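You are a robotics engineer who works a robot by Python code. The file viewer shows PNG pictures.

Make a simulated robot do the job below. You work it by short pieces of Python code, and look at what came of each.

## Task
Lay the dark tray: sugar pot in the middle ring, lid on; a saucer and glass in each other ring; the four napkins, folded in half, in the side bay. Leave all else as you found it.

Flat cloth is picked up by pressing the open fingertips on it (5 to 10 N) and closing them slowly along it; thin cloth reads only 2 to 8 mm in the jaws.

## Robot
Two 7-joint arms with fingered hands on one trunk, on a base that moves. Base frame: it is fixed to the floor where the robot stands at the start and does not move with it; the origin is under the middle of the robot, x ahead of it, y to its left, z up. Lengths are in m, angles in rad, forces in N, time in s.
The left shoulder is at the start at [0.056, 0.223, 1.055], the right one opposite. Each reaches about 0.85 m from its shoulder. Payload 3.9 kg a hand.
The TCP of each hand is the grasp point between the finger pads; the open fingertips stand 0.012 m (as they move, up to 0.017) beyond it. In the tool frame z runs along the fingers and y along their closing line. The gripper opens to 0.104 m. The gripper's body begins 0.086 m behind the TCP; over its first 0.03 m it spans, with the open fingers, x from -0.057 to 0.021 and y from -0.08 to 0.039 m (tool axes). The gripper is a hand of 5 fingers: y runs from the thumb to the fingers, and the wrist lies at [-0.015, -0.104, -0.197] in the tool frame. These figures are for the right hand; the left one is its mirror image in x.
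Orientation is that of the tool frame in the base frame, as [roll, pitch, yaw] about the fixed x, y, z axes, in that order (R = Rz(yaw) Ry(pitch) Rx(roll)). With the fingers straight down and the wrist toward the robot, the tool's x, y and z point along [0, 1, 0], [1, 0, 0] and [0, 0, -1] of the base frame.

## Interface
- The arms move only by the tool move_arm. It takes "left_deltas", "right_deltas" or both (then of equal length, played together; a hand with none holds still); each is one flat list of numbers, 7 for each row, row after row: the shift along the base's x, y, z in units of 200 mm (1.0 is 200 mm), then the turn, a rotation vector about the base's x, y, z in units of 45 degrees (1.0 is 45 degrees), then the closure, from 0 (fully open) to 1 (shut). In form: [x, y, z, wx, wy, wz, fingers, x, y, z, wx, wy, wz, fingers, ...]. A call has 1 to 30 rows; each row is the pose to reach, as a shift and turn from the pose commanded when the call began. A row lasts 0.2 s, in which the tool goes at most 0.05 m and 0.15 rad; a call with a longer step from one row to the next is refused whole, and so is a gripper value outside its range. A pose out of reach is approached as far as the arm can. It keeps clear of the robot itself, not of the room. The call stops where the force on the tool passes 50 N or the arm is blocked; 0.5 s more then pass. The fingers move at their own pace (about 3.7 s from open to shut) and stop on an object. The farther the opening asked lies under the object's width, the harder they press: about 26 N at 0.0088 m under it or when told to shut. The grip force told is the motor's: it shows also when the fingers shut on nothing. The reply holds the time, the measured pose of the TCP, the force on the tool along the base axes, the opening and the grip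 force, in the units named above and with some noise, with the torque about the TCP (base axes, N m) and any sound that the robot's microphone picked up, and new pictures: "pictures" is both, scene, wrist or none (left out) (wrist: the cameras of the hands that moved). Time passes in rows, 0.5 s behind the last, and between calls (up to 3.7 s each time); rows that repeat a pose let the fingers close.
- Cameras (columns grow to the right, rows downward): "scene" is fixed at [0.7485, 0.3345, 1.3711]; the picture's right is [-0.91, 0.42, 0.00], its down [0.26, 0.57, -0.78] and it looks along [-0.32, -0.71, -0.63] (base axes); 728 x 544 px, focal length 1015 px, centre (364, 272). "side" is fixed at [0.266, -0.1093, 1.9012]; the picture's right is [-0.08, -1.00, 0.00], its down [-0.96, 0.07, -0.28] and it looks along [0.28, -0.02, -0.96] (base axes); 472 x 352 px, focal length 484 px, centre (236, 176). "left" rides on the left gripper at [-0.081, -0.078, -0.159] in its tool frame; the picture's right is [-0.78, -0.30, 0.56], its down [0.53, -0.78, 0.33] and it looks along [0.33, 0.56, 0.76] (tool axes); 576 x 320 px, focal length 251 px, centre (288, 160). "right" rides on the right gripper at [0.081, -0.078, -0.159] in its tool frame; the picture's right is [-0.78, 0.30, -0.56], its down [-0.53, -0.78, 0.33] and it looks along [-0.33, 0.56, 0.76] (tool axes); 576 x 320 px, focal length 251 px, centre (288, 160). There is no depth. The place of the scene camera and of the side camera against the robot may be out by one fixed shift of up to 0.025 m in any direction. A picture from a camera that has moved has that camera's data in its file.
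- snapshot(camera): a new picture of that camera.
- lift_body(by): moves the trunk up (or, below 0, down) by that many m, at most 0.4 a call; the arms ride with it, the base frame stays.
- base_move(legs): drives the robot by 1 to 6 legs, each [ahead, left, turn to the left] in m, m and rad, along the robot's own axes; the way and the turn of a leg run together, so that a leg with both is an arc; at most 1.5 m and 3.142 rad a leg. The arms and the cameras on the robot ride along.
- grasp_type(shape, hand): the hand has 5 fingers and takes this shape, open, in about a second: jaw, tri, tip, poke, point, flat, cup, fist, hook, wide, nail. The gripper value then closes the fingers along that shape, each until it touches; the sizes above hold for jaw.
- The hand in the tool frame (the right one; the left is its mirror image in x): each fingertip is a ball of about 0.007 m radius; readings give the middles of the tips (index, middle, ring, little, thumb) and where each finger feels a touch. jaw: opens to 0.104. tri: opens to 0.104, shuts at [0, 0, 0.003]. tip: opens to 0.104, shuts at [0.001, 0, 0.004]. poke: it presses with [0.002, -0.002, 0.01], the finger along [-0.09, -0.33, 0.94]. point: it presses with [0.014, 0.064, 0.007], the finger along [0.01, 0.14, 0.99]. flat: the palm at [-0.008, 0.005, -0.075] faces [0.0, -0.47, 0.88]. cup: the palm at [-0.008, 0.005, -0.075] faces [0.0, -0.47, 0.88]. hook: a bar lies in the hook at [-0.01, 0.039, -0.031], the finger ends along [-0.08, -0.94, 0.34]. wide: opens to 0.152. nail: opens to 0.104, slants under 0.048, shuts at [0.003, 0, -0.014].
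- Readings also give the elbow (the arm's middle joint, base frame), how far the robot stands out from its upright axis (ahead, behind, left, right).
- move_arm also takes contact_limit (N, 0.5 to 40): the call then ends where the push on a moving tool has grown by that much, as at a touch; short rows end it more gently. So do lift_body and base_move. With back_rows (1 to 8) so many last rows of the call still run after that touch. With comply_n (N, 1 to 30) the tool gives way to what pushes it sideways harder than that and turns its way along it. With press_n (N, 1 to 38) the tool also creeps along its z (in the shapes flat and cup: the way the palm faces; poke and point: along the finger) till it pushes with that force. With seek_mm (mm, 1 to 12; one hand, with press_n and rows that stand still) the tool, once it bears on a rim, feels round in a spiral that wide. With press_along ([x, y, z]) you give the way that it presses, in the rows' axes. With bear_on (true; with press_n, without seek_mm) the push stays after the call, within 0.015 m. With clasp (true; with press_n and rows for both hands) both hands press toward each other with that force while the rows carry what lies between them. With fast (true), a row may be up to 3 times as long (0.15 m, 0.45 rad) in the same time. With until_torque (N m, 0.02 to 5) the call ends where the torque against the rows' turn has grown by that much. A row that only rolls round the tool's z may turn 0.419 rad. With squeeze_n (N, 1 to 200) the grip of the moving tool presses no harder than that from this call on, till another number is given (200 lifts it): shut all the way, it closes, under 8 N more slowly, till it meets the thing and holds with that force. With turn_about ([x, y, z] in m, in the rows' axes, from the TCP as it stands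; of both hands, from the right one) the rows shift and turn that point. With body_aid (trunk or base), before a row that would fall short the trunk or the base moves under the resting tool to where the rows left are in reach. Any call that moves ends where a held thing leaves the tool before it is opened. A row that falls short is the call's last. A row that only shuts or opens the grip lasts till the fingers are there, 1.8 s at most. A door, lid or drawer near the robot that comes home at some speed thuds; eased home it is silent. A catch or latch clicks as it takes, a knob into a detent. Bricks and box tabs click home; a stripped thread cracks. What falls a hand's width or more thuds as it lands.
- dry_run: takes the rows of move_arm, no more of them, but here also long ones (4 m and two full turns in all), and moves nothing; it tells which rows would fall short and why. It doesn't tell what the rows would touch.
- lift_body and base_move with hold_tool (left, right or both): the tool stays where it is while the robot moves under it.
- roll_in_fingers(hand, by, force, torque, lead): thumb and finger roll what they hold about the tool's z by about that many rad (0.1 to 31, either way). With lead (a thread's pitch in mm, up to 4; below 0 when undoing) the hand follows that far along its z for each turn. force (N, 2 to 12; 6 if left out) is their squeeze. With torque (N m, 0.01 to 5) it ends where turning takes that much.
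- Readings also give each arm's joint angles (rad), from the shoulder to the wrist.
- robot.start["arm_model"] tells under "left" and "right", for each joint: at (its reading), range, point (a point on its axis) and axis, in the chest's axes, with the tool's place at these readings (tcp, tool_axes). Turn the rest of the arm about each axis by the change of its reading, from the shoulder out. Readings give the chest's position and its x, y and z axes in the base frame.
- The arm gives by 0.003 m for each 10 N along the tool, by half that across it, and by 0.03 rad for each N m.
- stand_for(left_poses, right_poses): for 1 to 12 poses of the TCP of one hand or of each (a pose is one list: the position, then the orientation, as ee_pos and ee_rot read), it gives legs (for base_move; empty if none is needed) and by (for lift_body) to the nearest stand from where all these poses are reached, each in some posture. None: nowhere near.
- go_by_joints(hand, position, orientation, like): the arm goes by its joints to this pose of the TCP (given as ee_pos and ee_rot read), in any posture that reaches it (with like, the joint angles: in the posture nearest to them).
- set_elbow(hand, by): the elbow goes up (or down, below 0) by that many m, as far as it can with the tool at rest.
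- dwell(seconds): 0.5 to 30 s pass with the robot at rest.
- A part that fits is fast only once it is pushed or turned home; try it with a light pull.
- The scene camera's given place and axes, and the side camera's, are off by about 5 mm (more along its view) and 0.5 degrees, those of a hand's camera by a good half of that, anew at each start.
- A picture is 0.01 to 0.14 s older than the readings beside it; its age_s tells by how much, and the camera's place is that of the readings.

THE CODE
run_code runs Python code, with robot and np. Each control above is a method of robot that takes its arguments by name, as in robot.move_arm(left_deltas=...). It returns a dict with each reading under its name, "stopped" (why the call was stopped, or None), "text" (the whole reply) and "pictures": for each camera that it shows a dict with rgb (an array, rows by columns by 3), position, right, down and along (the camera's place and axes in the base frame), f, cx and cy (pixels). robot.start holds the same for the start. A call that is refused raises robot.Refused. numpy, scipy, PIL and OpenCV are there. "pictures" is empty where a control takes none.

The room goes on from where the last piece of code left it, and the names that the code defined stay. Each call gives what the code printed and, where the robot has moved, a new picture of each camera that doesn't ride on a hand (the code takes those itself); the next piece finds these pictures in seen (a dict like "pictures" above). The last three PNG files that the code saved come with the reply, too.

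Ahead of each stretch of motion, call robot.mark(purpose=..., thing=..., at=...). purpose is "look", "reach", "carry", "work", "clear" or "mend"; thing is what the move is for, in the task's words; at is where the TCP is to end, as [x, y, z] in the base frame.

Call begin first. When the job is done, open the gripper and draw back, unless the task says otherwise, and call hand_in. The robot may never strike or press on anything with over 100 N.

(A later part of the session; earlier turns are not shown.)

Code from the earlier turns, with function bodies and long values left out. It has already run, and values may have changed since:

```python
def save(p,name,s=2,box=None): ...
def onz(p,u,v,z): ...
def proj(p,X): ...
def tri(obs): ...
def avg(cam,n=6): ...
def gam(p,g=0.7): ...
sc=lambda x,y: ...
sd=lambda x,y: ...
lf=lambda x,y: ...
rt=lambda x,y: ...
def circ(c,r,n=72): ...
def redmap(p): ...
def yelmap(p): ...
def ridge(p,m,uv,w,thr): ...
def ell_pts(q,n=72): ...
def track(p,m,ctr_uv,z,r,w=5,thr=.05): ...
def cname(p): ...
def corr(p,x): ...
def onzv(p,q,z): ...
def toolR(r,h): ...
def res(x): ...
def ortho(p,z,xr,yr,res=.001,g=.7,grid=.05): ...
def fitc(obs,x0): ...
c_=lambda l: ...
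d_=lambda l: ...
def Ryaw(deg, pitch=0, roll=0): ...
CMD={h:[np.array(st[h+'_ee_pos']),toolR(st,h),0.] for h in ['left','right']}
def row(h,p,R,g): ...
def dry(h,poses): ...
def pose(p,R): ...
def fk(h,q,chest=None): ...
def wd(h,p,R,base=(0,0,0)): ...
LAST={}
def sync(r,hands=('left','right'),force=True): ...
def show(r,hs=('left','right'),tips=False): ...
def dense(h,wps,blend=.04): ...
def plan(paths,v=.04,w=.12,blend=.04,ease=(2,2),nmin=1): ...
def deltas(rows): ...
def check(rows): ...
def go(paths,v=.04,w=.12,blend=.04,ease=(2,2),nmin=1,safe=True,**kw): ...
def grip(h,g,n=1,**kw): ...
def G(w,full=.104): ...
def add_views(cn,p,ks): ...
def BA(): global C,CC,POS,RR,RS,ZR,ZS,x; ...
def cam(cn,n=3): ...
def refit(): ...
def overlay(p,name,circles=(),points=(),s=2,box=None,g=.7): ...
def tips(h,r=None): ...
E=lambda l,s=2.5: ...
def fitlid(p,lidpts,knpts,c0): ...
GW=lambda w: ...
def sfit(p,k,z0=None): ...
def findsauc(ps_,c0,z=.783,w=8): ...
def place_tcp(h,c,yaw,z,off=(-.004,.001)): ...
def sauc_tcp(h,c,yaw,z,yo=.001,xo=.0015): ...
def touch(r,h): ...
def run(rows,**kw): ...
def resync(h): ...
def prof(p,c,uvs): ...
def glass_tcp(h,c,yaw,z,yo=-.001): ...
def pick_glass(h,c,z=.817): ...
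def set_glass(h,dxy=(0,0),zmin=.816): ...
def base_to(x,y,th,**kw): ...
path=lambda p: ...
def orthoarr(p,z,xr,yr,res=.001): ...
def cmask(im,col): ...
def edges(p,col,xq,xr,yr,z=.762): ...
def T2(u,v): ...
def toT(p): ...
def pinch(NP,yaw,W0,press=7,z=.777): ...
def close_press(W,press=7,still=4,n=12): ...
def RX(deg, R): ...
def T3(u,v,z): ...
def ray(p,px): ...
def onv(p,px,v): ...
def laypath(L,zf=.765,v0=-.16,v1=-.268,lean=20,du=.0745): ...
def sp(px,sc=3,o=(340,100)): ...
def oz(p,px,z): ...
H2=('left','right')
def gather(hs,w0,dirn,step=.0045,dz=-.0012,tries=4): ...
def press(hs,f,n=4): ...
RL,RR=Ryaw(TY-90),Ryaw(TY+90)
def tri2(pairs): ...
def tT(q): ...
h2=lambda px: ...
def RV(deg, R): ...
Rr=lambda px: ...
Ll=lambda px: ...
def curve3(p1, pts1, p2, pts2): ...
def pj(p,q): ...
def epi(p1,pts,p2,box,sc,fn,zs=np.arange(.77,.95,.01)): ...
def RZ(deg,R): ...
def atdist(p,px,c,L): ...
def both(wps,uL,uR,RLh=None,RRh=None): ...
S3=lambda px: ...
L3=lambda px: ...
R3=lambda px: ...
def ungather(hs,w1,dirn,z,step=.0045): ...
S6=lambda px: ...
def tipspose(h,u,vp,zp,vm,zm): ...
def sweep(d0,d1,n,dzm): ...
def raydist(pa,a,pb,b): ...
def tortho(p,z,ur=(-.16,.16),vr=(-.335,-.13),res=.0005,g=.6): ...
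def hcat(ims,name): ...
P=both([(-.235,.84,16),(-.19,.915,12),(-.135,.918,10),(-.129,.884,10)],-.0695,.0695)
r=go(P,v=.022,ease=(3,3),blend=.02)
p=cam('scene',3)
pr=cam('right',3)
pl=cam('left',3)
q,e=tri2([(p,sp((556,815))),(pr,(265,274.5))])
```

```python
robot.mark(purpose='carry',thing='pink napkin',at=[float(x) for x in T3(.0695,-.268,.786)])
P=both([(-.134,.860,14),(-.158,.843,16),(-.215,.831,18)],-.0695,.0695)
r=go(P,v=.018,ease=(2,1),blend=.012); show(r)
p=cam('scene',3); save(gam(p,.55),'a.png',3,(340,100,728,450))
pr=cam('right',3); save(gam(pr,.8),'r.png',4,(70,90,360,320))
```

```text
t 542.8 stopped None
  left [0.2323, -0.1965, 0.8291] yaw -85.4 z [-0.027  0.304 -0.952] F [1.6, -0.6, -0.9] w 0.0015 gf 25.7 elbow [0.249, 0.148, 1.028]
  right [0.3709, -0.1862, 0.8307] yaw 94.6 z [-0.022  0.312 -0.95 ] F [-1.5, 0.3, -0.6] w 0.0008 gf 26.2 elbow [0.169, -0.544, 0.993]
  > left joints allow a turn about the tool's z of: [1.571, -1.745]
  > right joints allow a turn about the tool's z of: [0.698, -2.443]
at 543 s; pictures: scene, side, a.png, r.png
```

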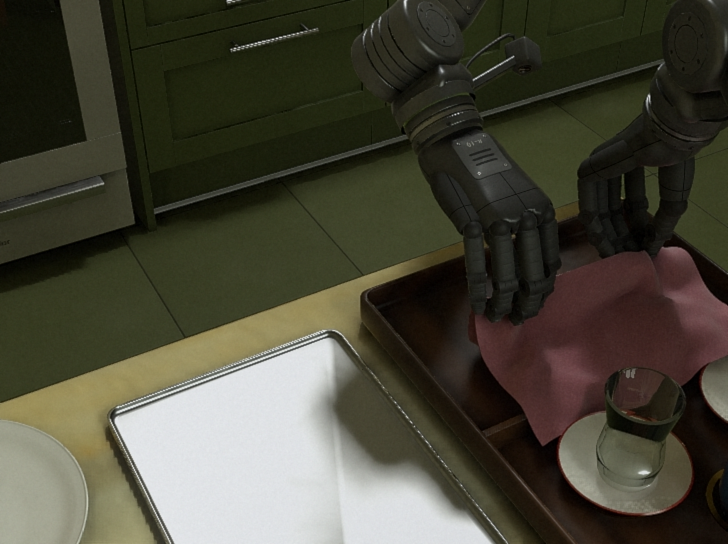

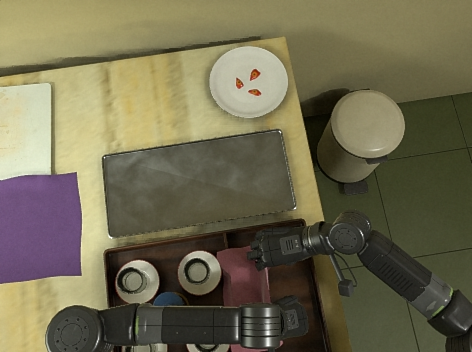

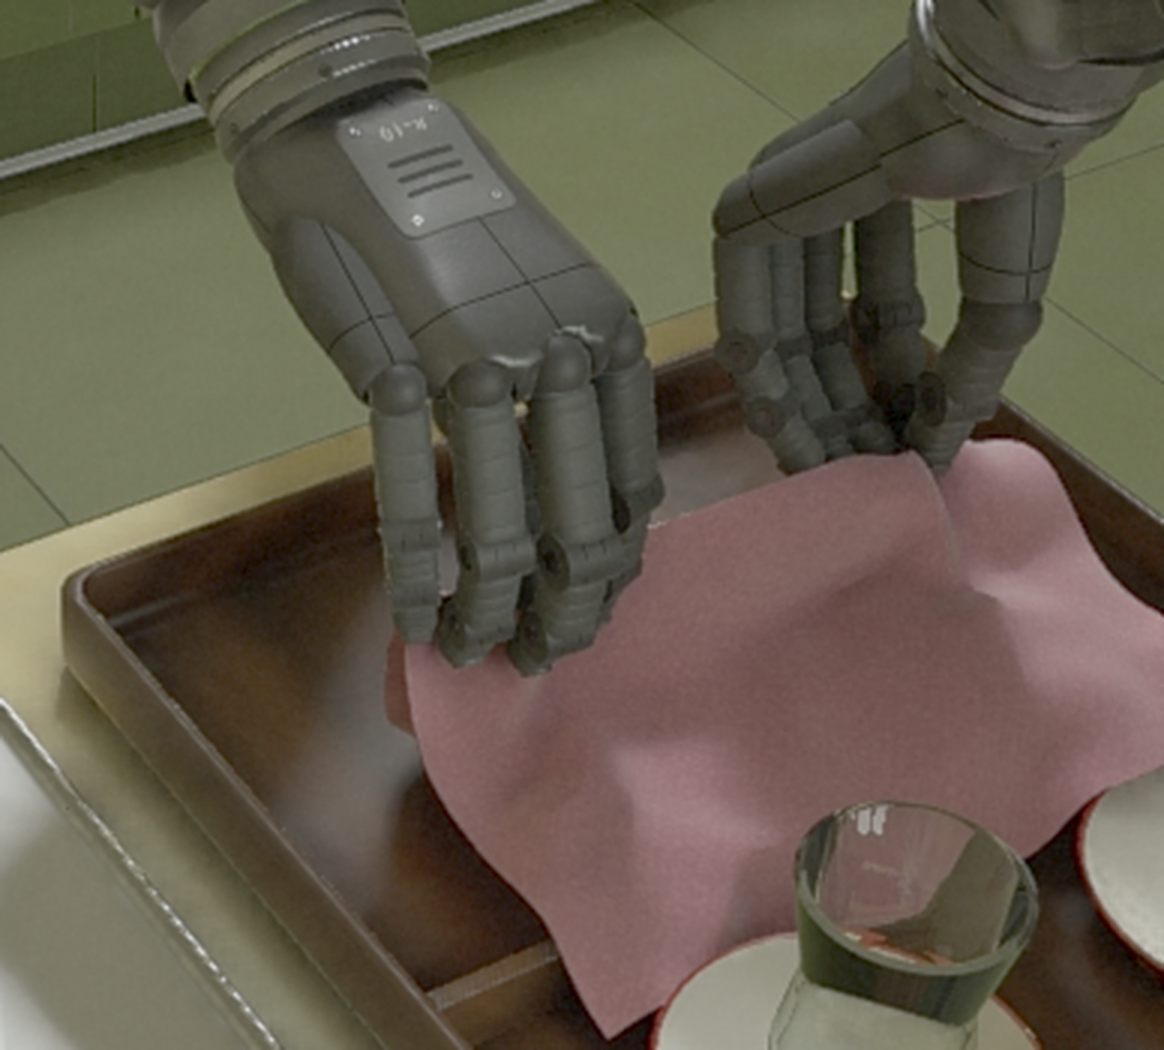

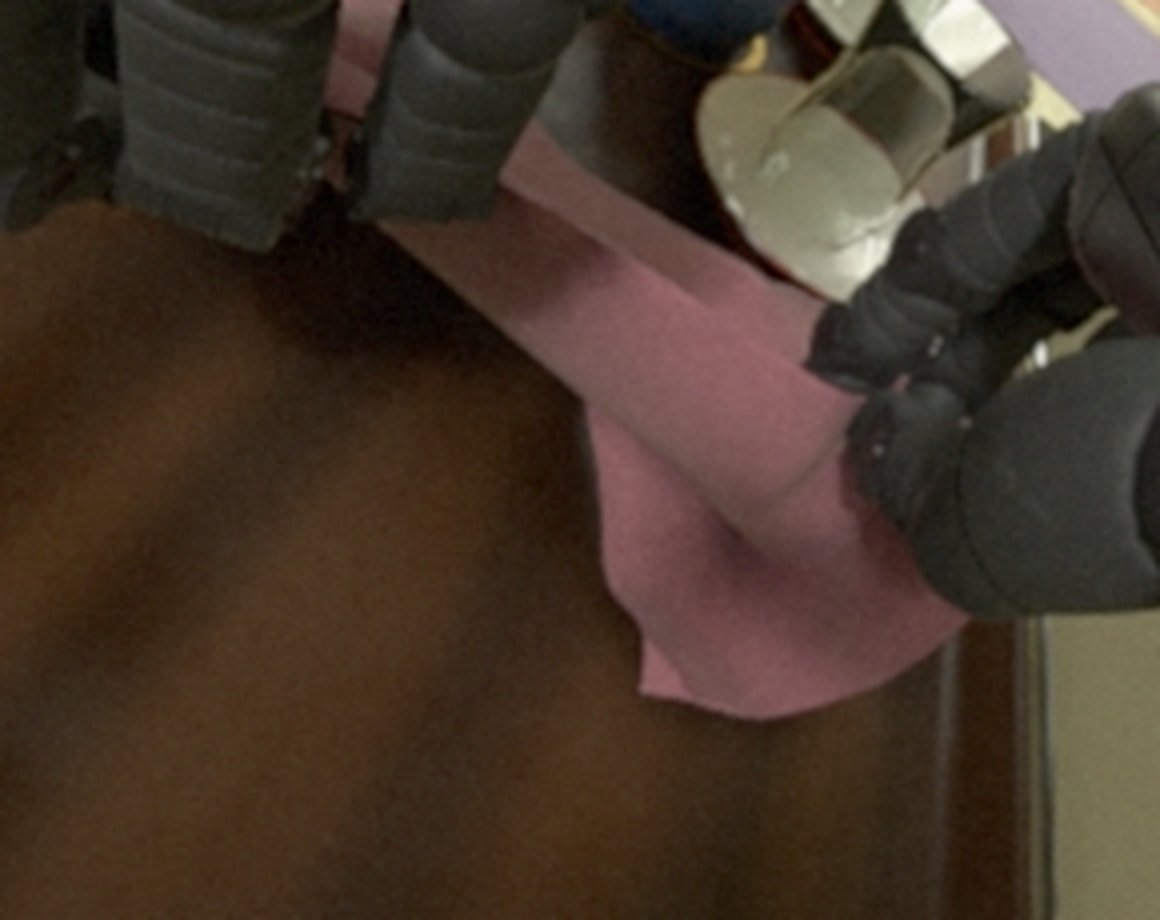

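```python
for px in [(230,263),(222,236),(260,270),(217,190)]:
    print(px,[tT(oz(pr,px,z)).round(3) for z in (.767,.78,.795)])
print('front far',[tT(oz(p,sp((610,1037)),z)).round(3) for z in (.775,.79)])
pl=cam('left',3); save(gam(pl),'l.png',2)
save(gam(p,.5),'a.png',7,(450,280,590,450))
```

```text
(230, 263) [array([ 0.064, -0.242,  0.767]), array([ 0.059, -0.248,  0.78 ]), array([ 0.053, -0.256,  0.795])]
(222, 236) [array([ 0.05 , -0.223,  0.767]), array([ 0.046, -0.231,  0.78 ]), array([ 0.041, -0.24 ,  0.795])]
(260, 270) [array([ 0.093, -0.236,  0.767]), array([ 0.086, -0.243,  0.78 ]), array([ 0.078, -0.251,  0.795])]
(217, 190) [array([ 0.03 , -0.183,  0.767]), array([ 0.027, -0.194,  0.78 ]), array([ 0.023, -0.206,  0.795])]
front far [array([ 0.109, -0.117,  0.775]), array([ 0.118, -0.107,  0.79 ])]
at 543 s; pictures: l.png, a.png
```

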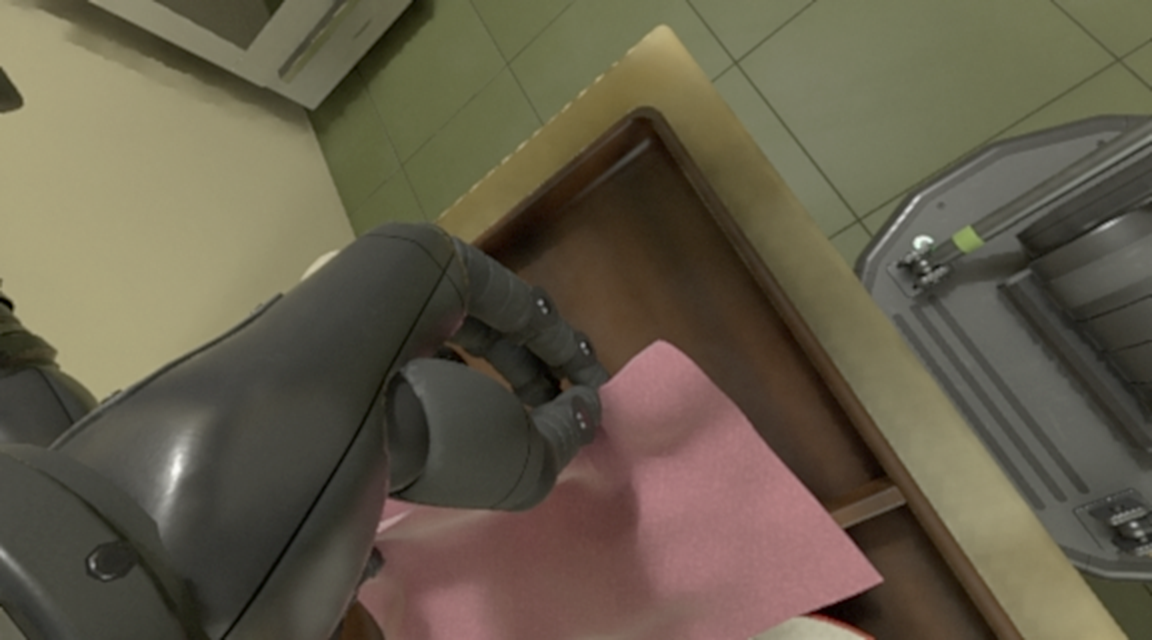

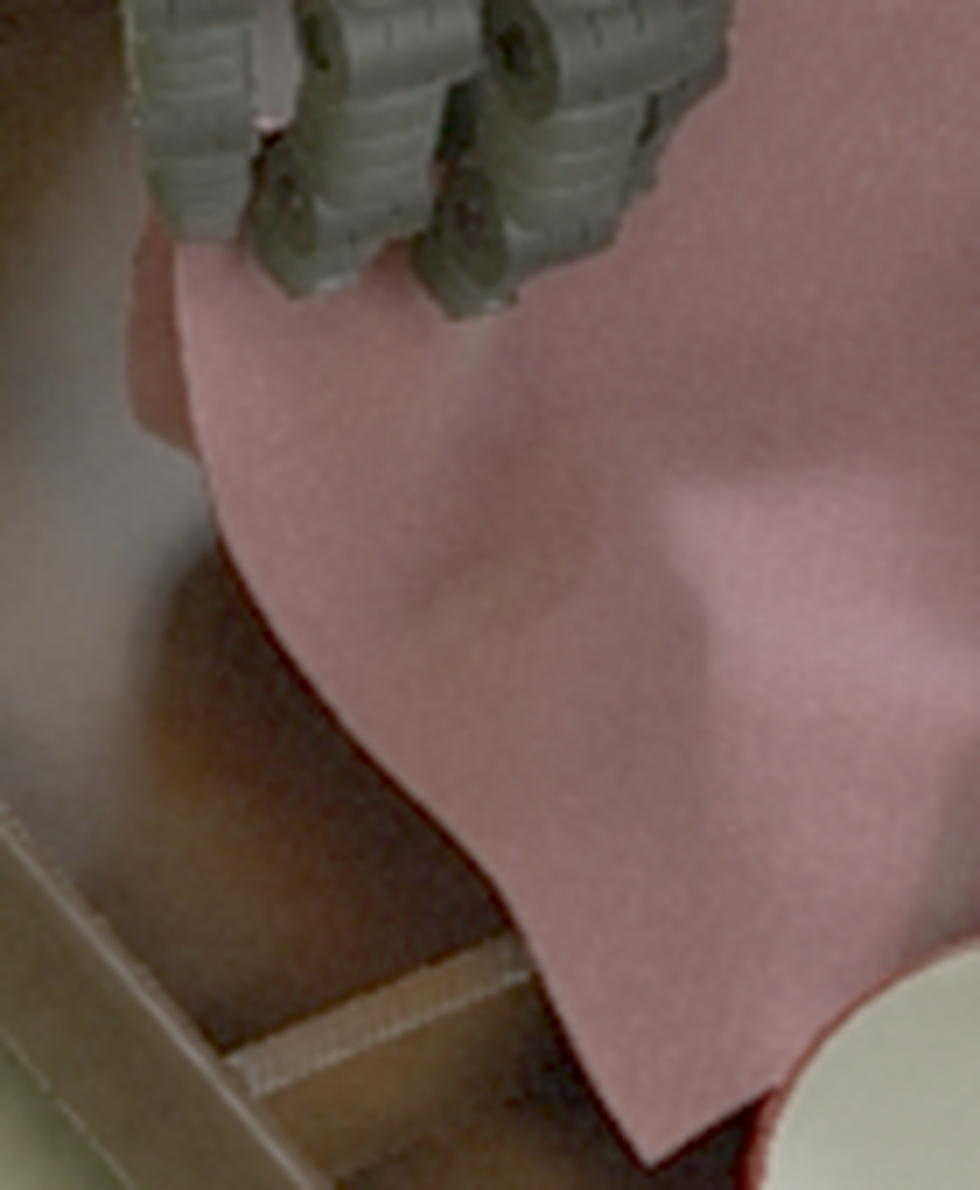

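```python
robot.mark(purpose='mend',thing='pink napkin',at=[float(x) for x in T3(.0695,-.385,.835)])
P=both([(-.25,.875,12),(-.33,.925,4),(-.385,.915,0),(-.388,.835,-4)],-.0695,.0695)
r=go(P,v=.03,ease=(2,3),blend=.025); show(r)
p=cam('scene',3); save(gam(p,.55),'a.png',3,(340,100,728,450))
pr=cam('right',3); pl=cam('left',3); save(gam(pl),'l.png',2); save(gam(pr),'r.png',2)
```

```text
t 545.7 stopped None
  left [0.2468, -0.369, 0.8331] yaw -85.6 z [ 0.001 -0.07  -0.998] F [1.5, -0.5, -0.9] w 0.0015 gf 26.0 elbow [0.238, 0.055, 1.036]
  right [0.3851, -0.3583, 0.8341] yaw 94.6 z [ 0.013 -0.069 -0.998] F [-1.9, 0.3, -0.7] w 0.0008 gf 26.6 elbow [0.132, -0.578, 1.029]
  > left joints allow a turn about the tool's z of: [0.524, -0.873]
  > right joints allow a turn about the tool's z of: [1.745, -2.094]
at 546 s; pictures: scene, side, a.png, l.png, r.png
```

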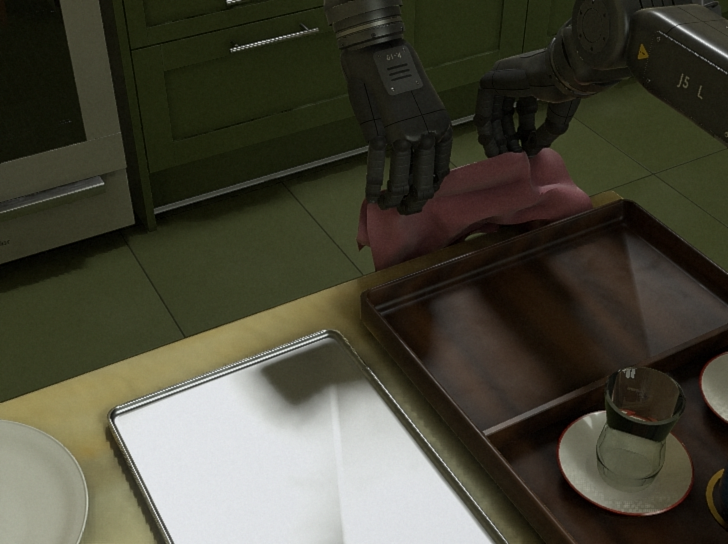

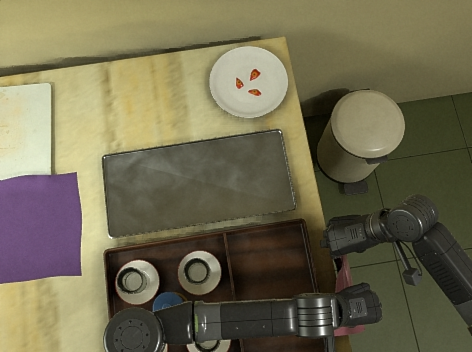

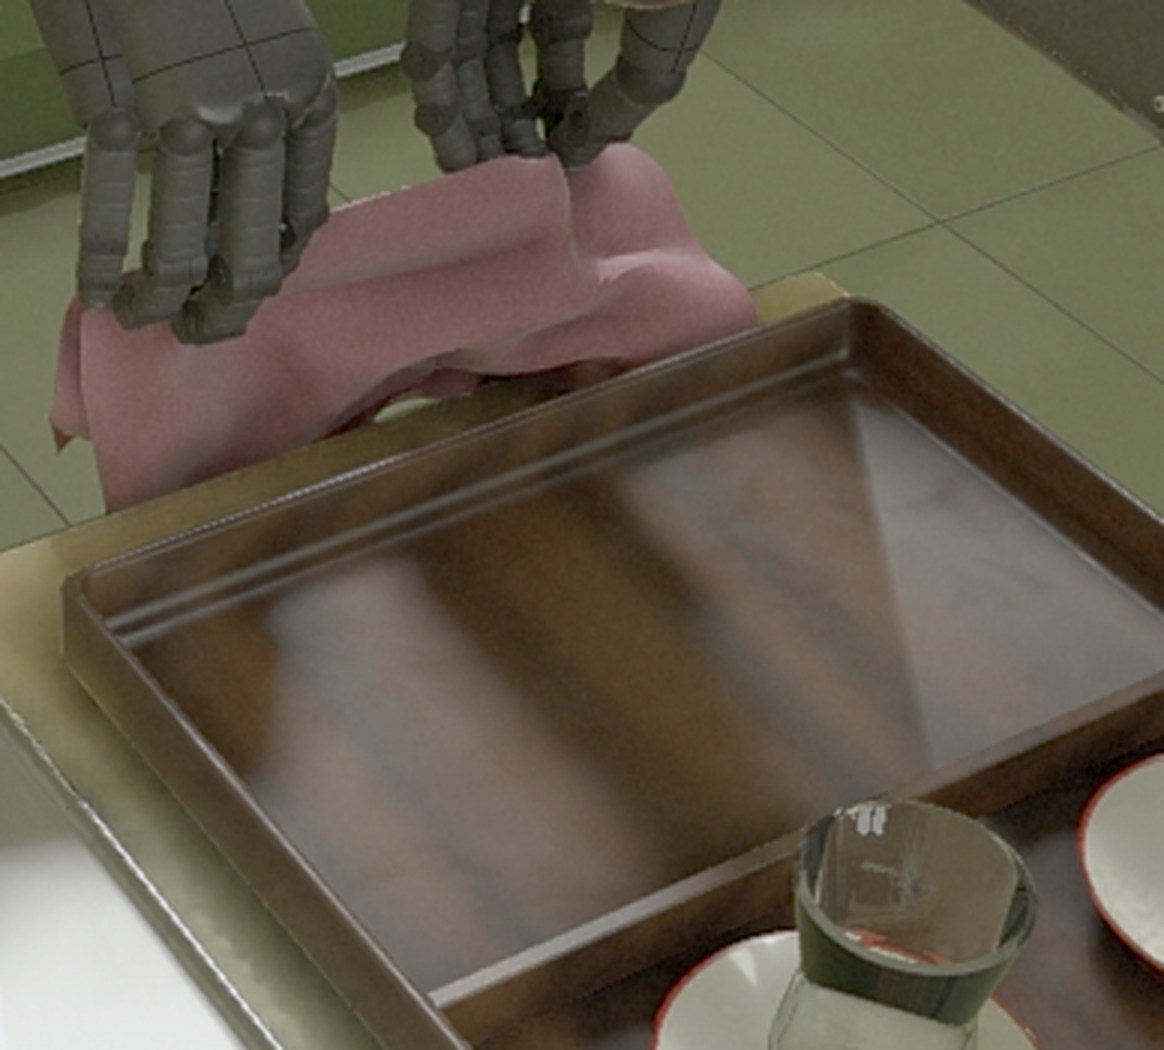

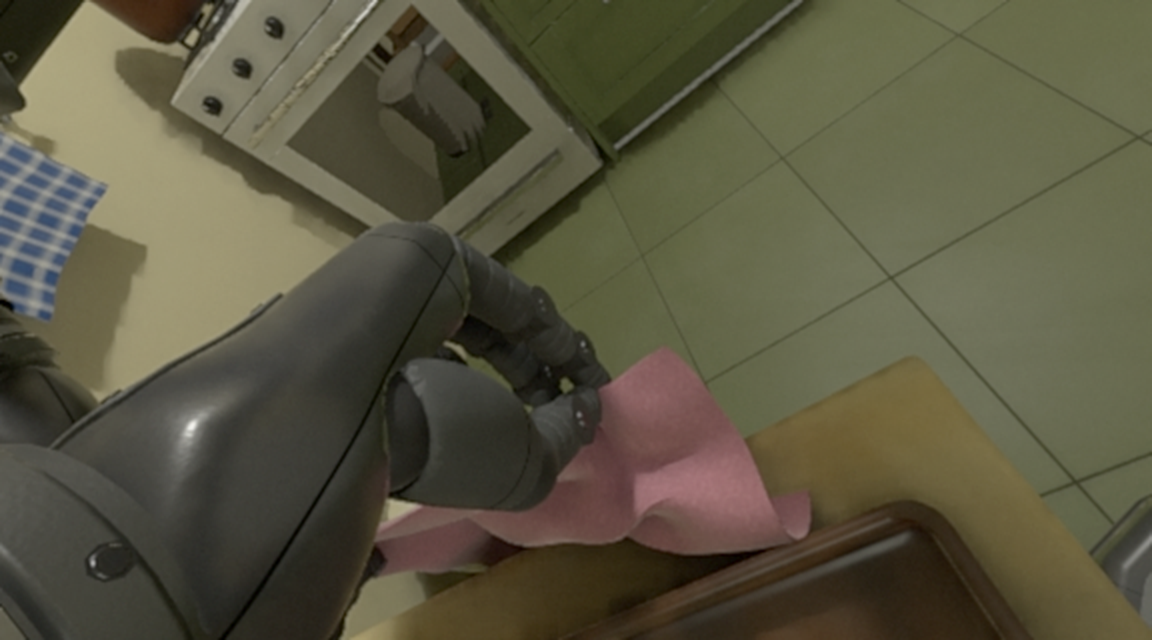

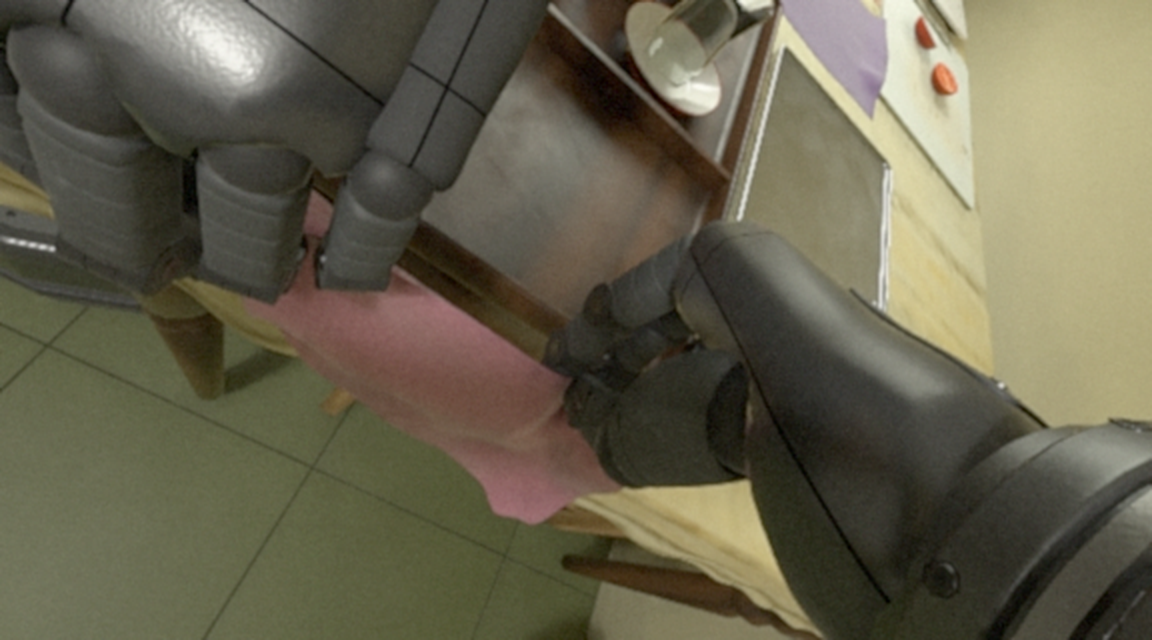

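```python
print(LAST['r']['t'],[tT(CMD[h][0]) for h in H2])
robot.mark(purpose='carry',thing='pink napkin',at=[float(x) for x in T3(.0695,-.186,.787)])
P=both([(-.35,.820,-8),(-.30,.814,-10),(-.235,.812,-10)],-.0695,.0695)
r=go(P,v=.02,ease=(2,2),blend=.02); show(r)
p=cam('scene',3); save(gam(p,.55),'a.png',3,(340,100,728,450))
pr=cam('right',3); pl=cam('left',3); save(gam(pl),'l.png',2); save(gam(pr),'r.png',2)
```

```text
545.7 [array([-0.0695, -0.388 ,  0.835 ]), array([ 0.0695, -0.388 ,  0.835 ])]
t 548.2 stopped None
  left [0.2345, -0.2168, 0.8103] yaw -85.6 z [ 0.011 -0.173 -0.985] F [1.4, -0.8, -1.0] w 0.0015 gf 25.8 elbow [0.234, 0.225, 0.995]
  right [0.373, -0.2061, 0.8117] yaw 94.5 z [ 0.016 -0.175 -0.984] F [-2.2, 0.1, -0.8] w 0.0008 gf 26.0 elbow [0.206, -0.512, 1.024]
  > left joints allow a turn about the tool's z of: [1.745, -2.618]
  > right joints allow a turn about the tool's z of: [1.745, -2.443]
at 548 s; pictures: scene, side, a.png, l.png, r.png
```

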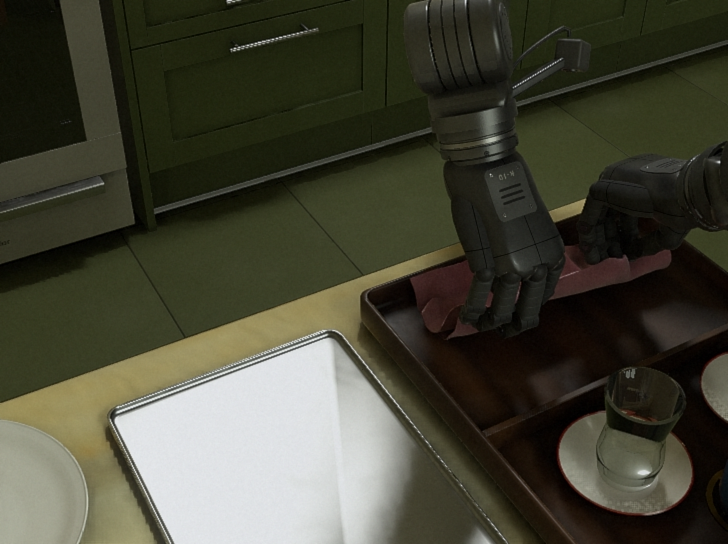

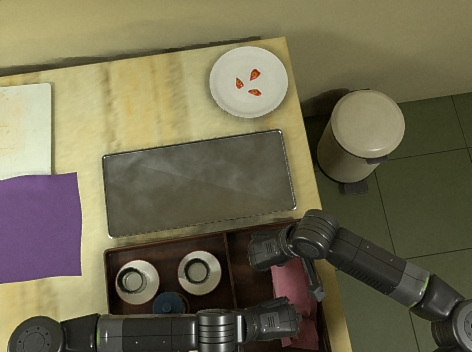

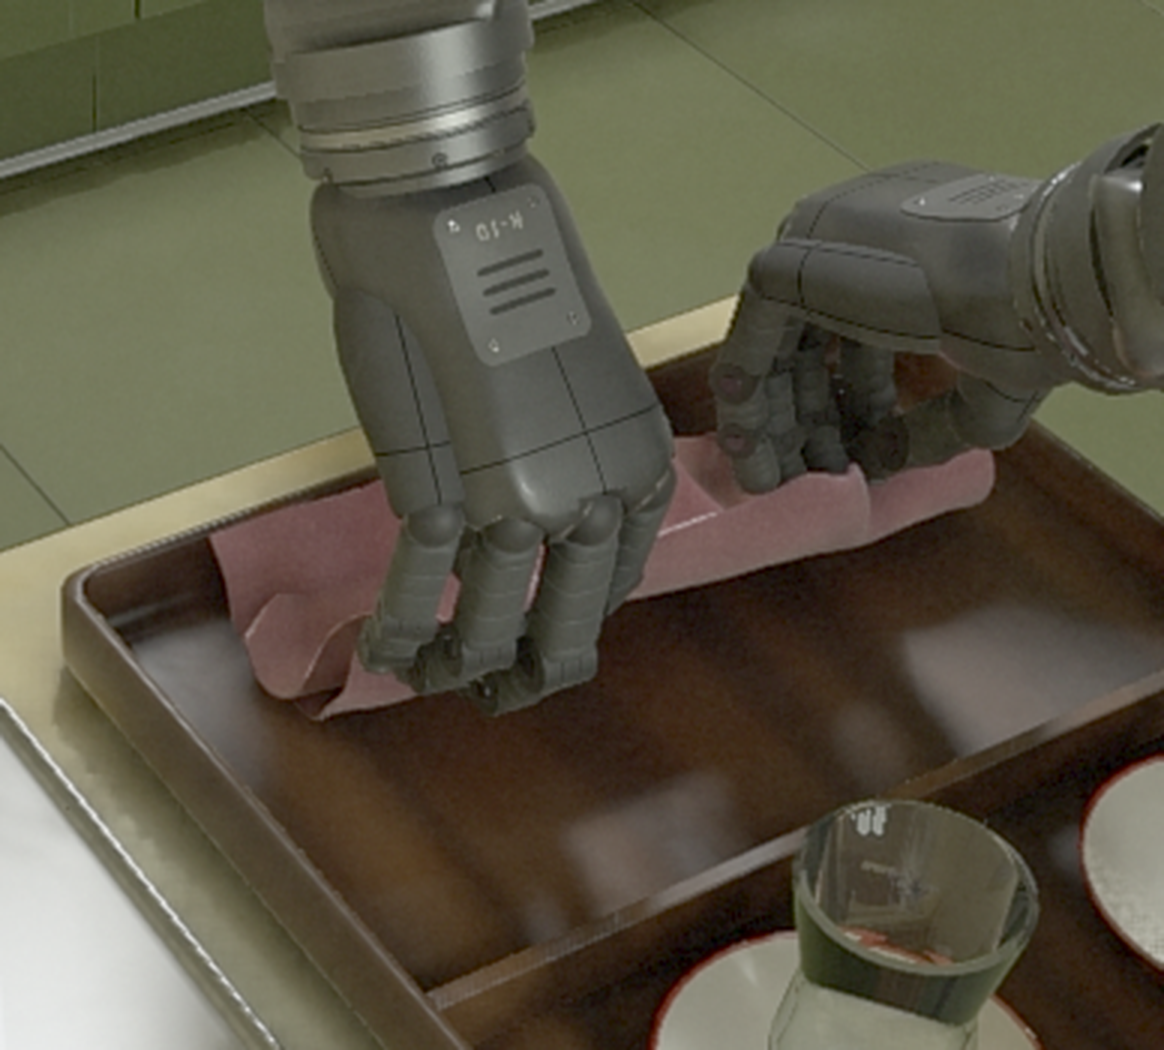

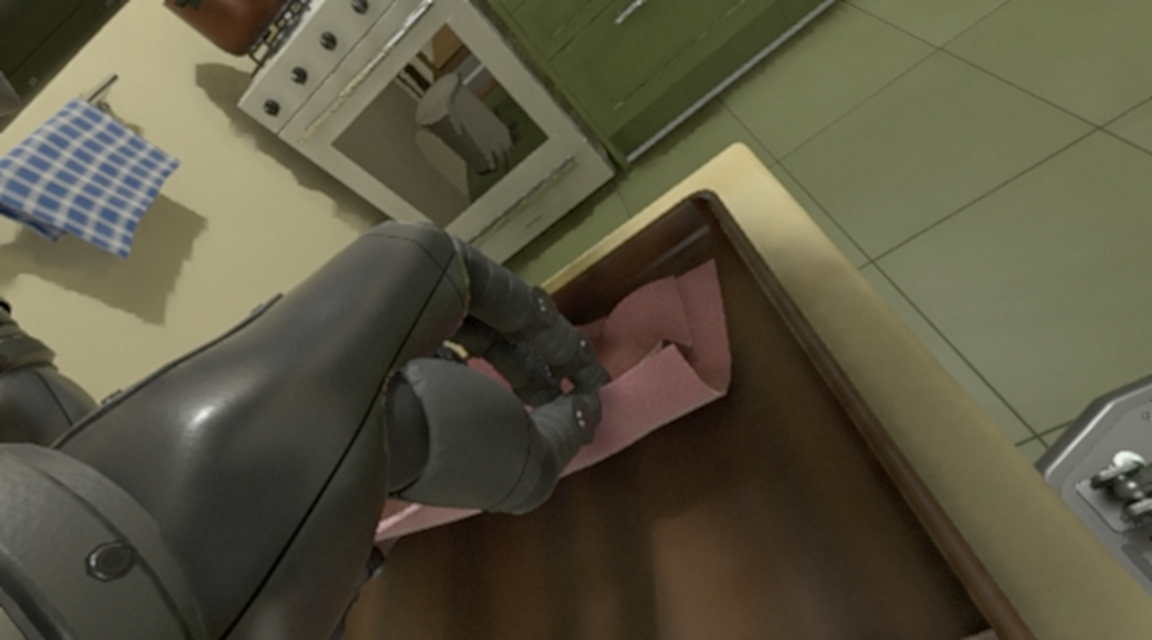

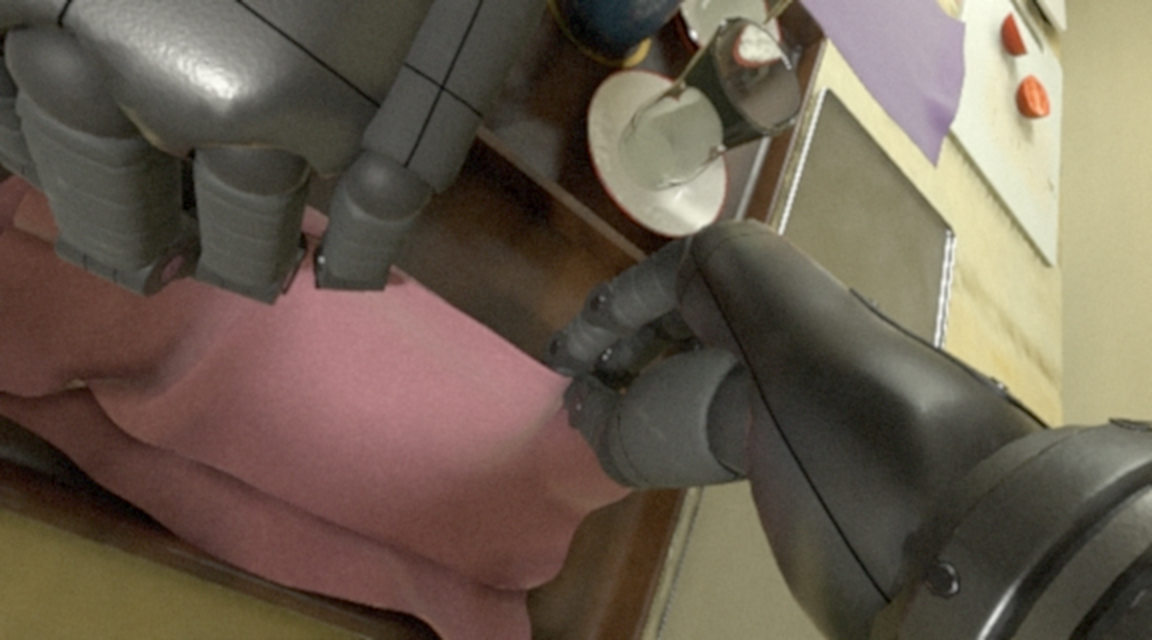

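```python
print(LAST['r']['t'],[tT(CMD[h][0]) for h in H2])
P=both([(-.205,.799,-8),(-.187,.785,-4)],-.0695,.0695)
r=go(P,v=.016,ease=(1,2),blend=.015); show(r)
p=cam('scene',3); save(gam(p,.55),'a.png',3,(340,100,728,450))
pr=cam('right',3); pl=cam('left',3)
hcat([tortho(q,.768) for q in (p,pl,pr)],'o.png')
```

```text
548.2 [array([-0.0695, -0.235 ,  0.812 ]), array([ 0.0695, -0.235 ,  0.812 ])]
t 549.6 stopped None
  left [0.2305, -0.1684, 0.7835] yaw -85.7 z [ 0.006 -0.073 -0.997] F [2.1, -1.1, 0.1] w 0.0015 gf 26.3 elbow [0.227, 0.253, 1.0]
  right [0.3694, -0.1578, 0.7853] yaw 94.6 z [ 0.011 -0.069 -0.998] F [-2.6, 0.0, -0.3] w 0.0008 gf 26.4 elbow [0.216, -0.495, 1.0]
  > left joints allow a turn about the tool's z of: [1.745, -2.618]
  > right joints allow a turn about the tool's z of: [1.745, -2.618]
at 550 s; pictures: scene, side, a.png, o.png
```

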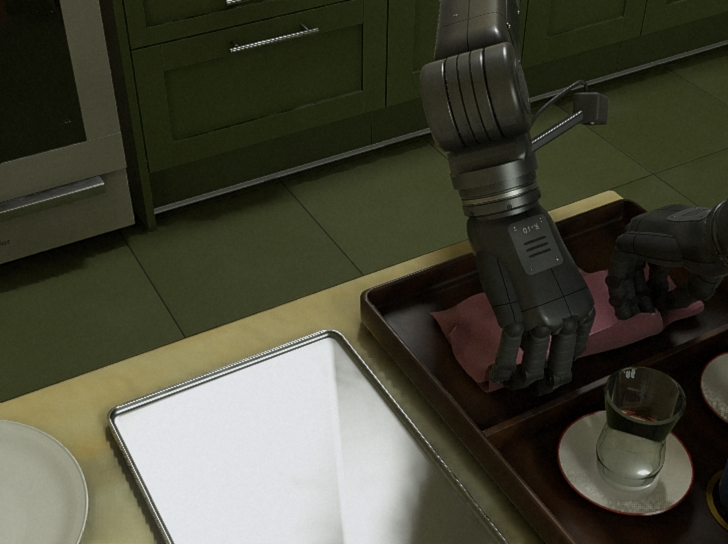

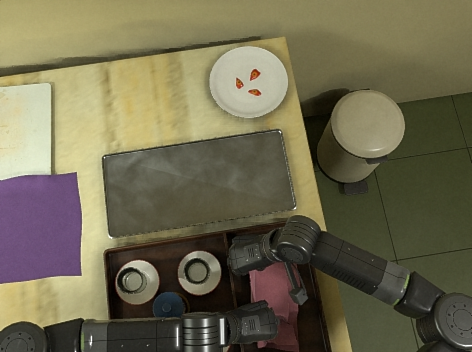

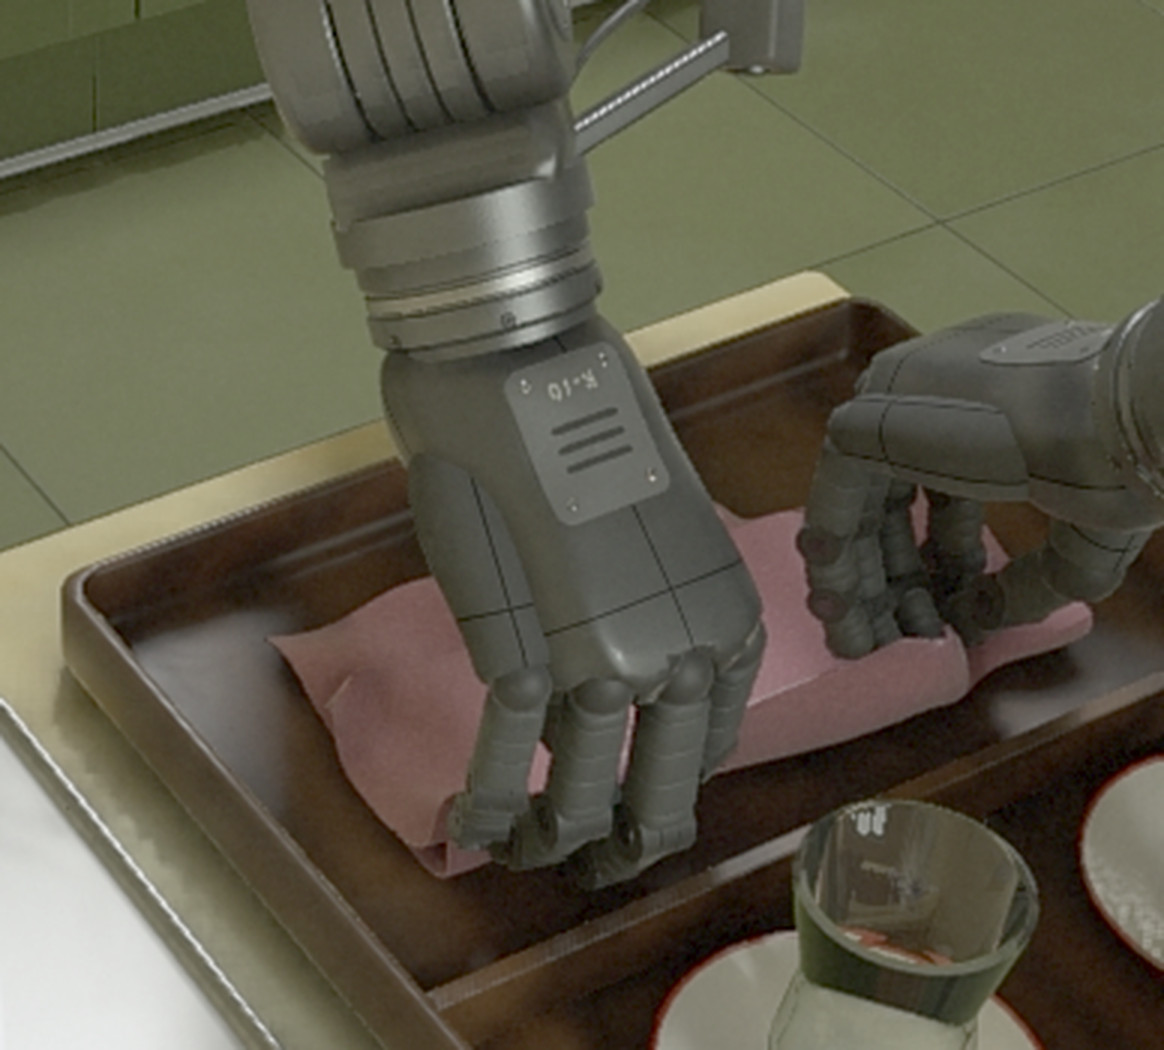

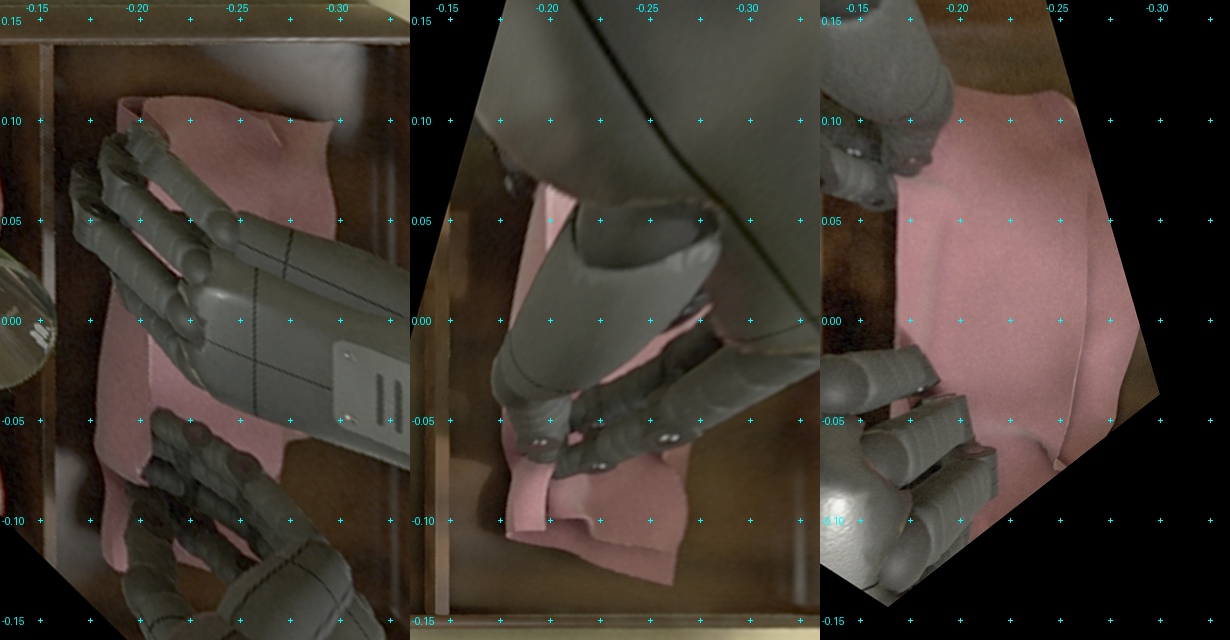

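```python
robot.mark(purpose='clear',thing='pink napkin',at=[float(x) for x in T3(.0695,-.19,.87)])
rows={}
for h,u,R0 in (('left',-.0695,RL),('right',.0695,RR)):
    rows[h]=[(T3(u,-.187,.785+.0005*i),RX(-4,R0),G(w)) for i,w in enumerate([.004,.010,.016,.022,.024])]
r=run(rows)
P=both([(-.180,.800,-2,G(.024)),(-.176,.815,0,G(.026)),(-.19,.87,0,G(.034))],-.0695,.0695)
r=go(P,v=.02,ease=(2,2),blend=.01); show(r)
p=cam('scene',3); save(gam(p,.55),'a.png',3,(340,100,728,450))
pr=cam('right',3); pl=cam('left',3)
hcat([tortho(q,.768) for q in (p,pl,pr)],'o.png')
```

```text
t 553.7 stopped None
  left [0.2311, -0.1717, 0.8684] yaw -85.6 z [-0.002 -0.002 -1.   ] F [-0.2, -0.5, -0.6] w 0.0319 gf 0.1 elbow [0.237, 0.238, 1.057]
  right [0.3695, -0.161, 0.8698] yaw 94.6 z [ 0.002  0.001 -1.   ] F [-0.3, 0.2, -0.5] w 0.0346 gf 0.1 elbow [0.213, -0.506, 1.029]
  > left joints allow a turn about the tool's z of: [1.745, -2.618]
  > right joints allow a turn about the tool's z of: [1.745, -2.443]
at 554 s; pictures: scene, side, a.png, o.png
```

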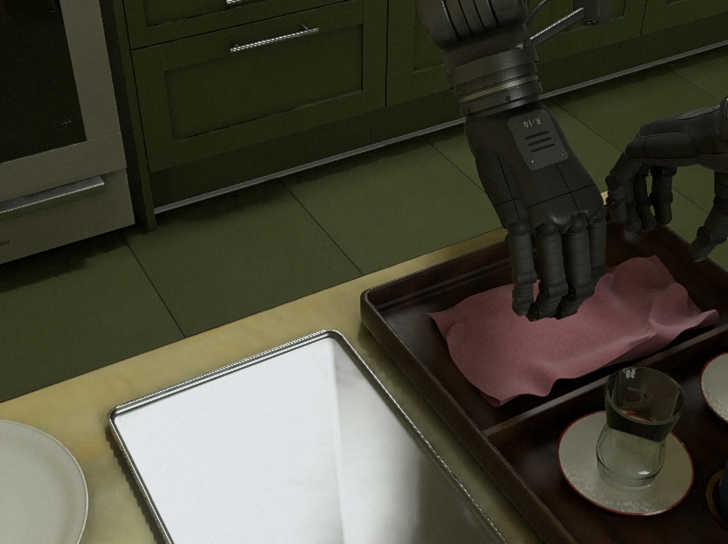

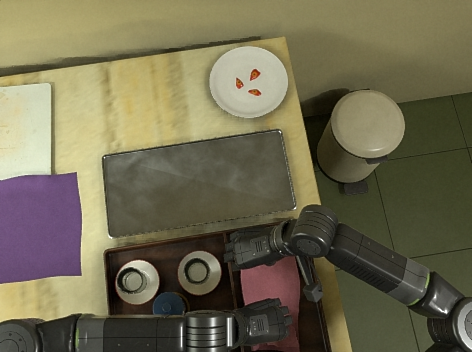

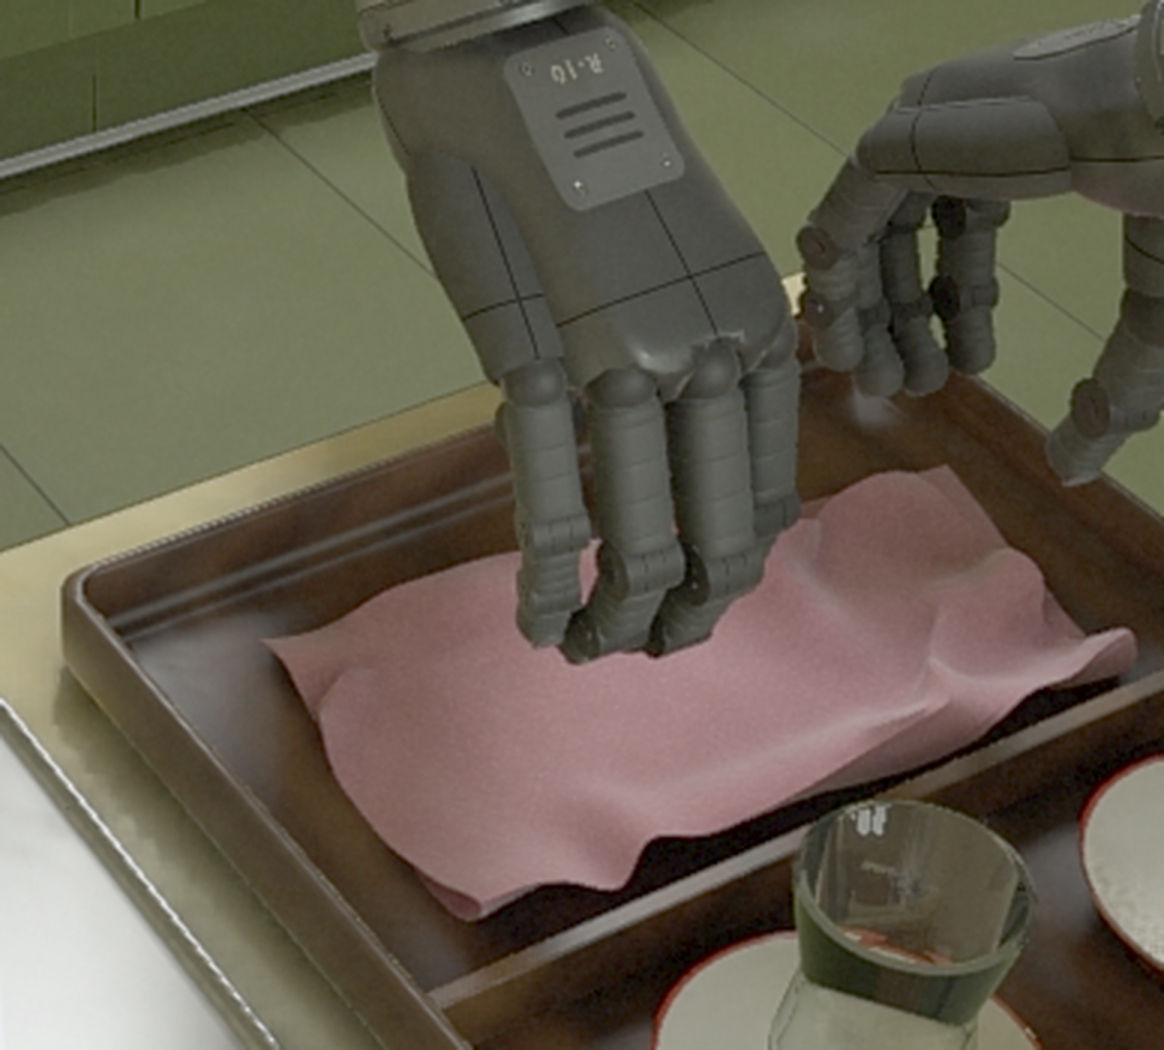

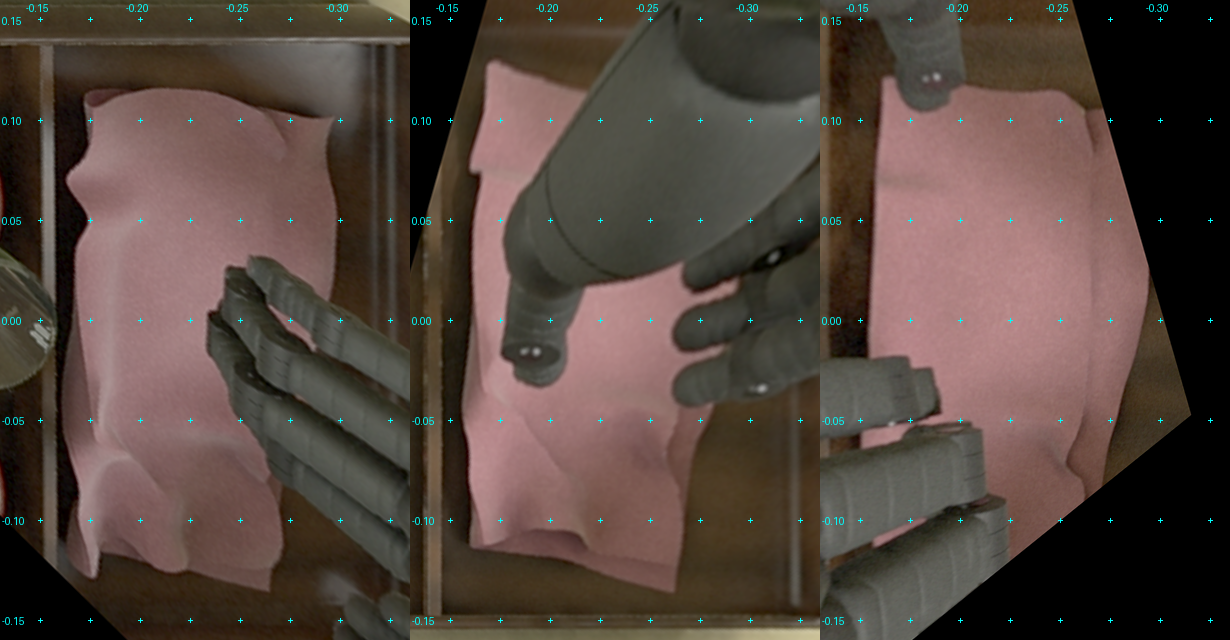

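```python
p=cam('scene',6); save(gam(p,.6),'a.png',10,(418,295,518,385))
pr=cam('right',6); c=pj(pr,T3(.09,-.26,.77)); print(c); save(gam(pr,.8),'r.png',8,(int(c[0])-70,int(min(c[1]+50,320))-110,int(c[0])+50,int(min(c[1]+50,320))))
ps=cam('side',6); save(gam(ps,.6),'b.png',10,(235,235,325,352))
```

```text
[222.50385476 301.11988404]
at 554 s; pictures: a.png, r.png, b.png
```

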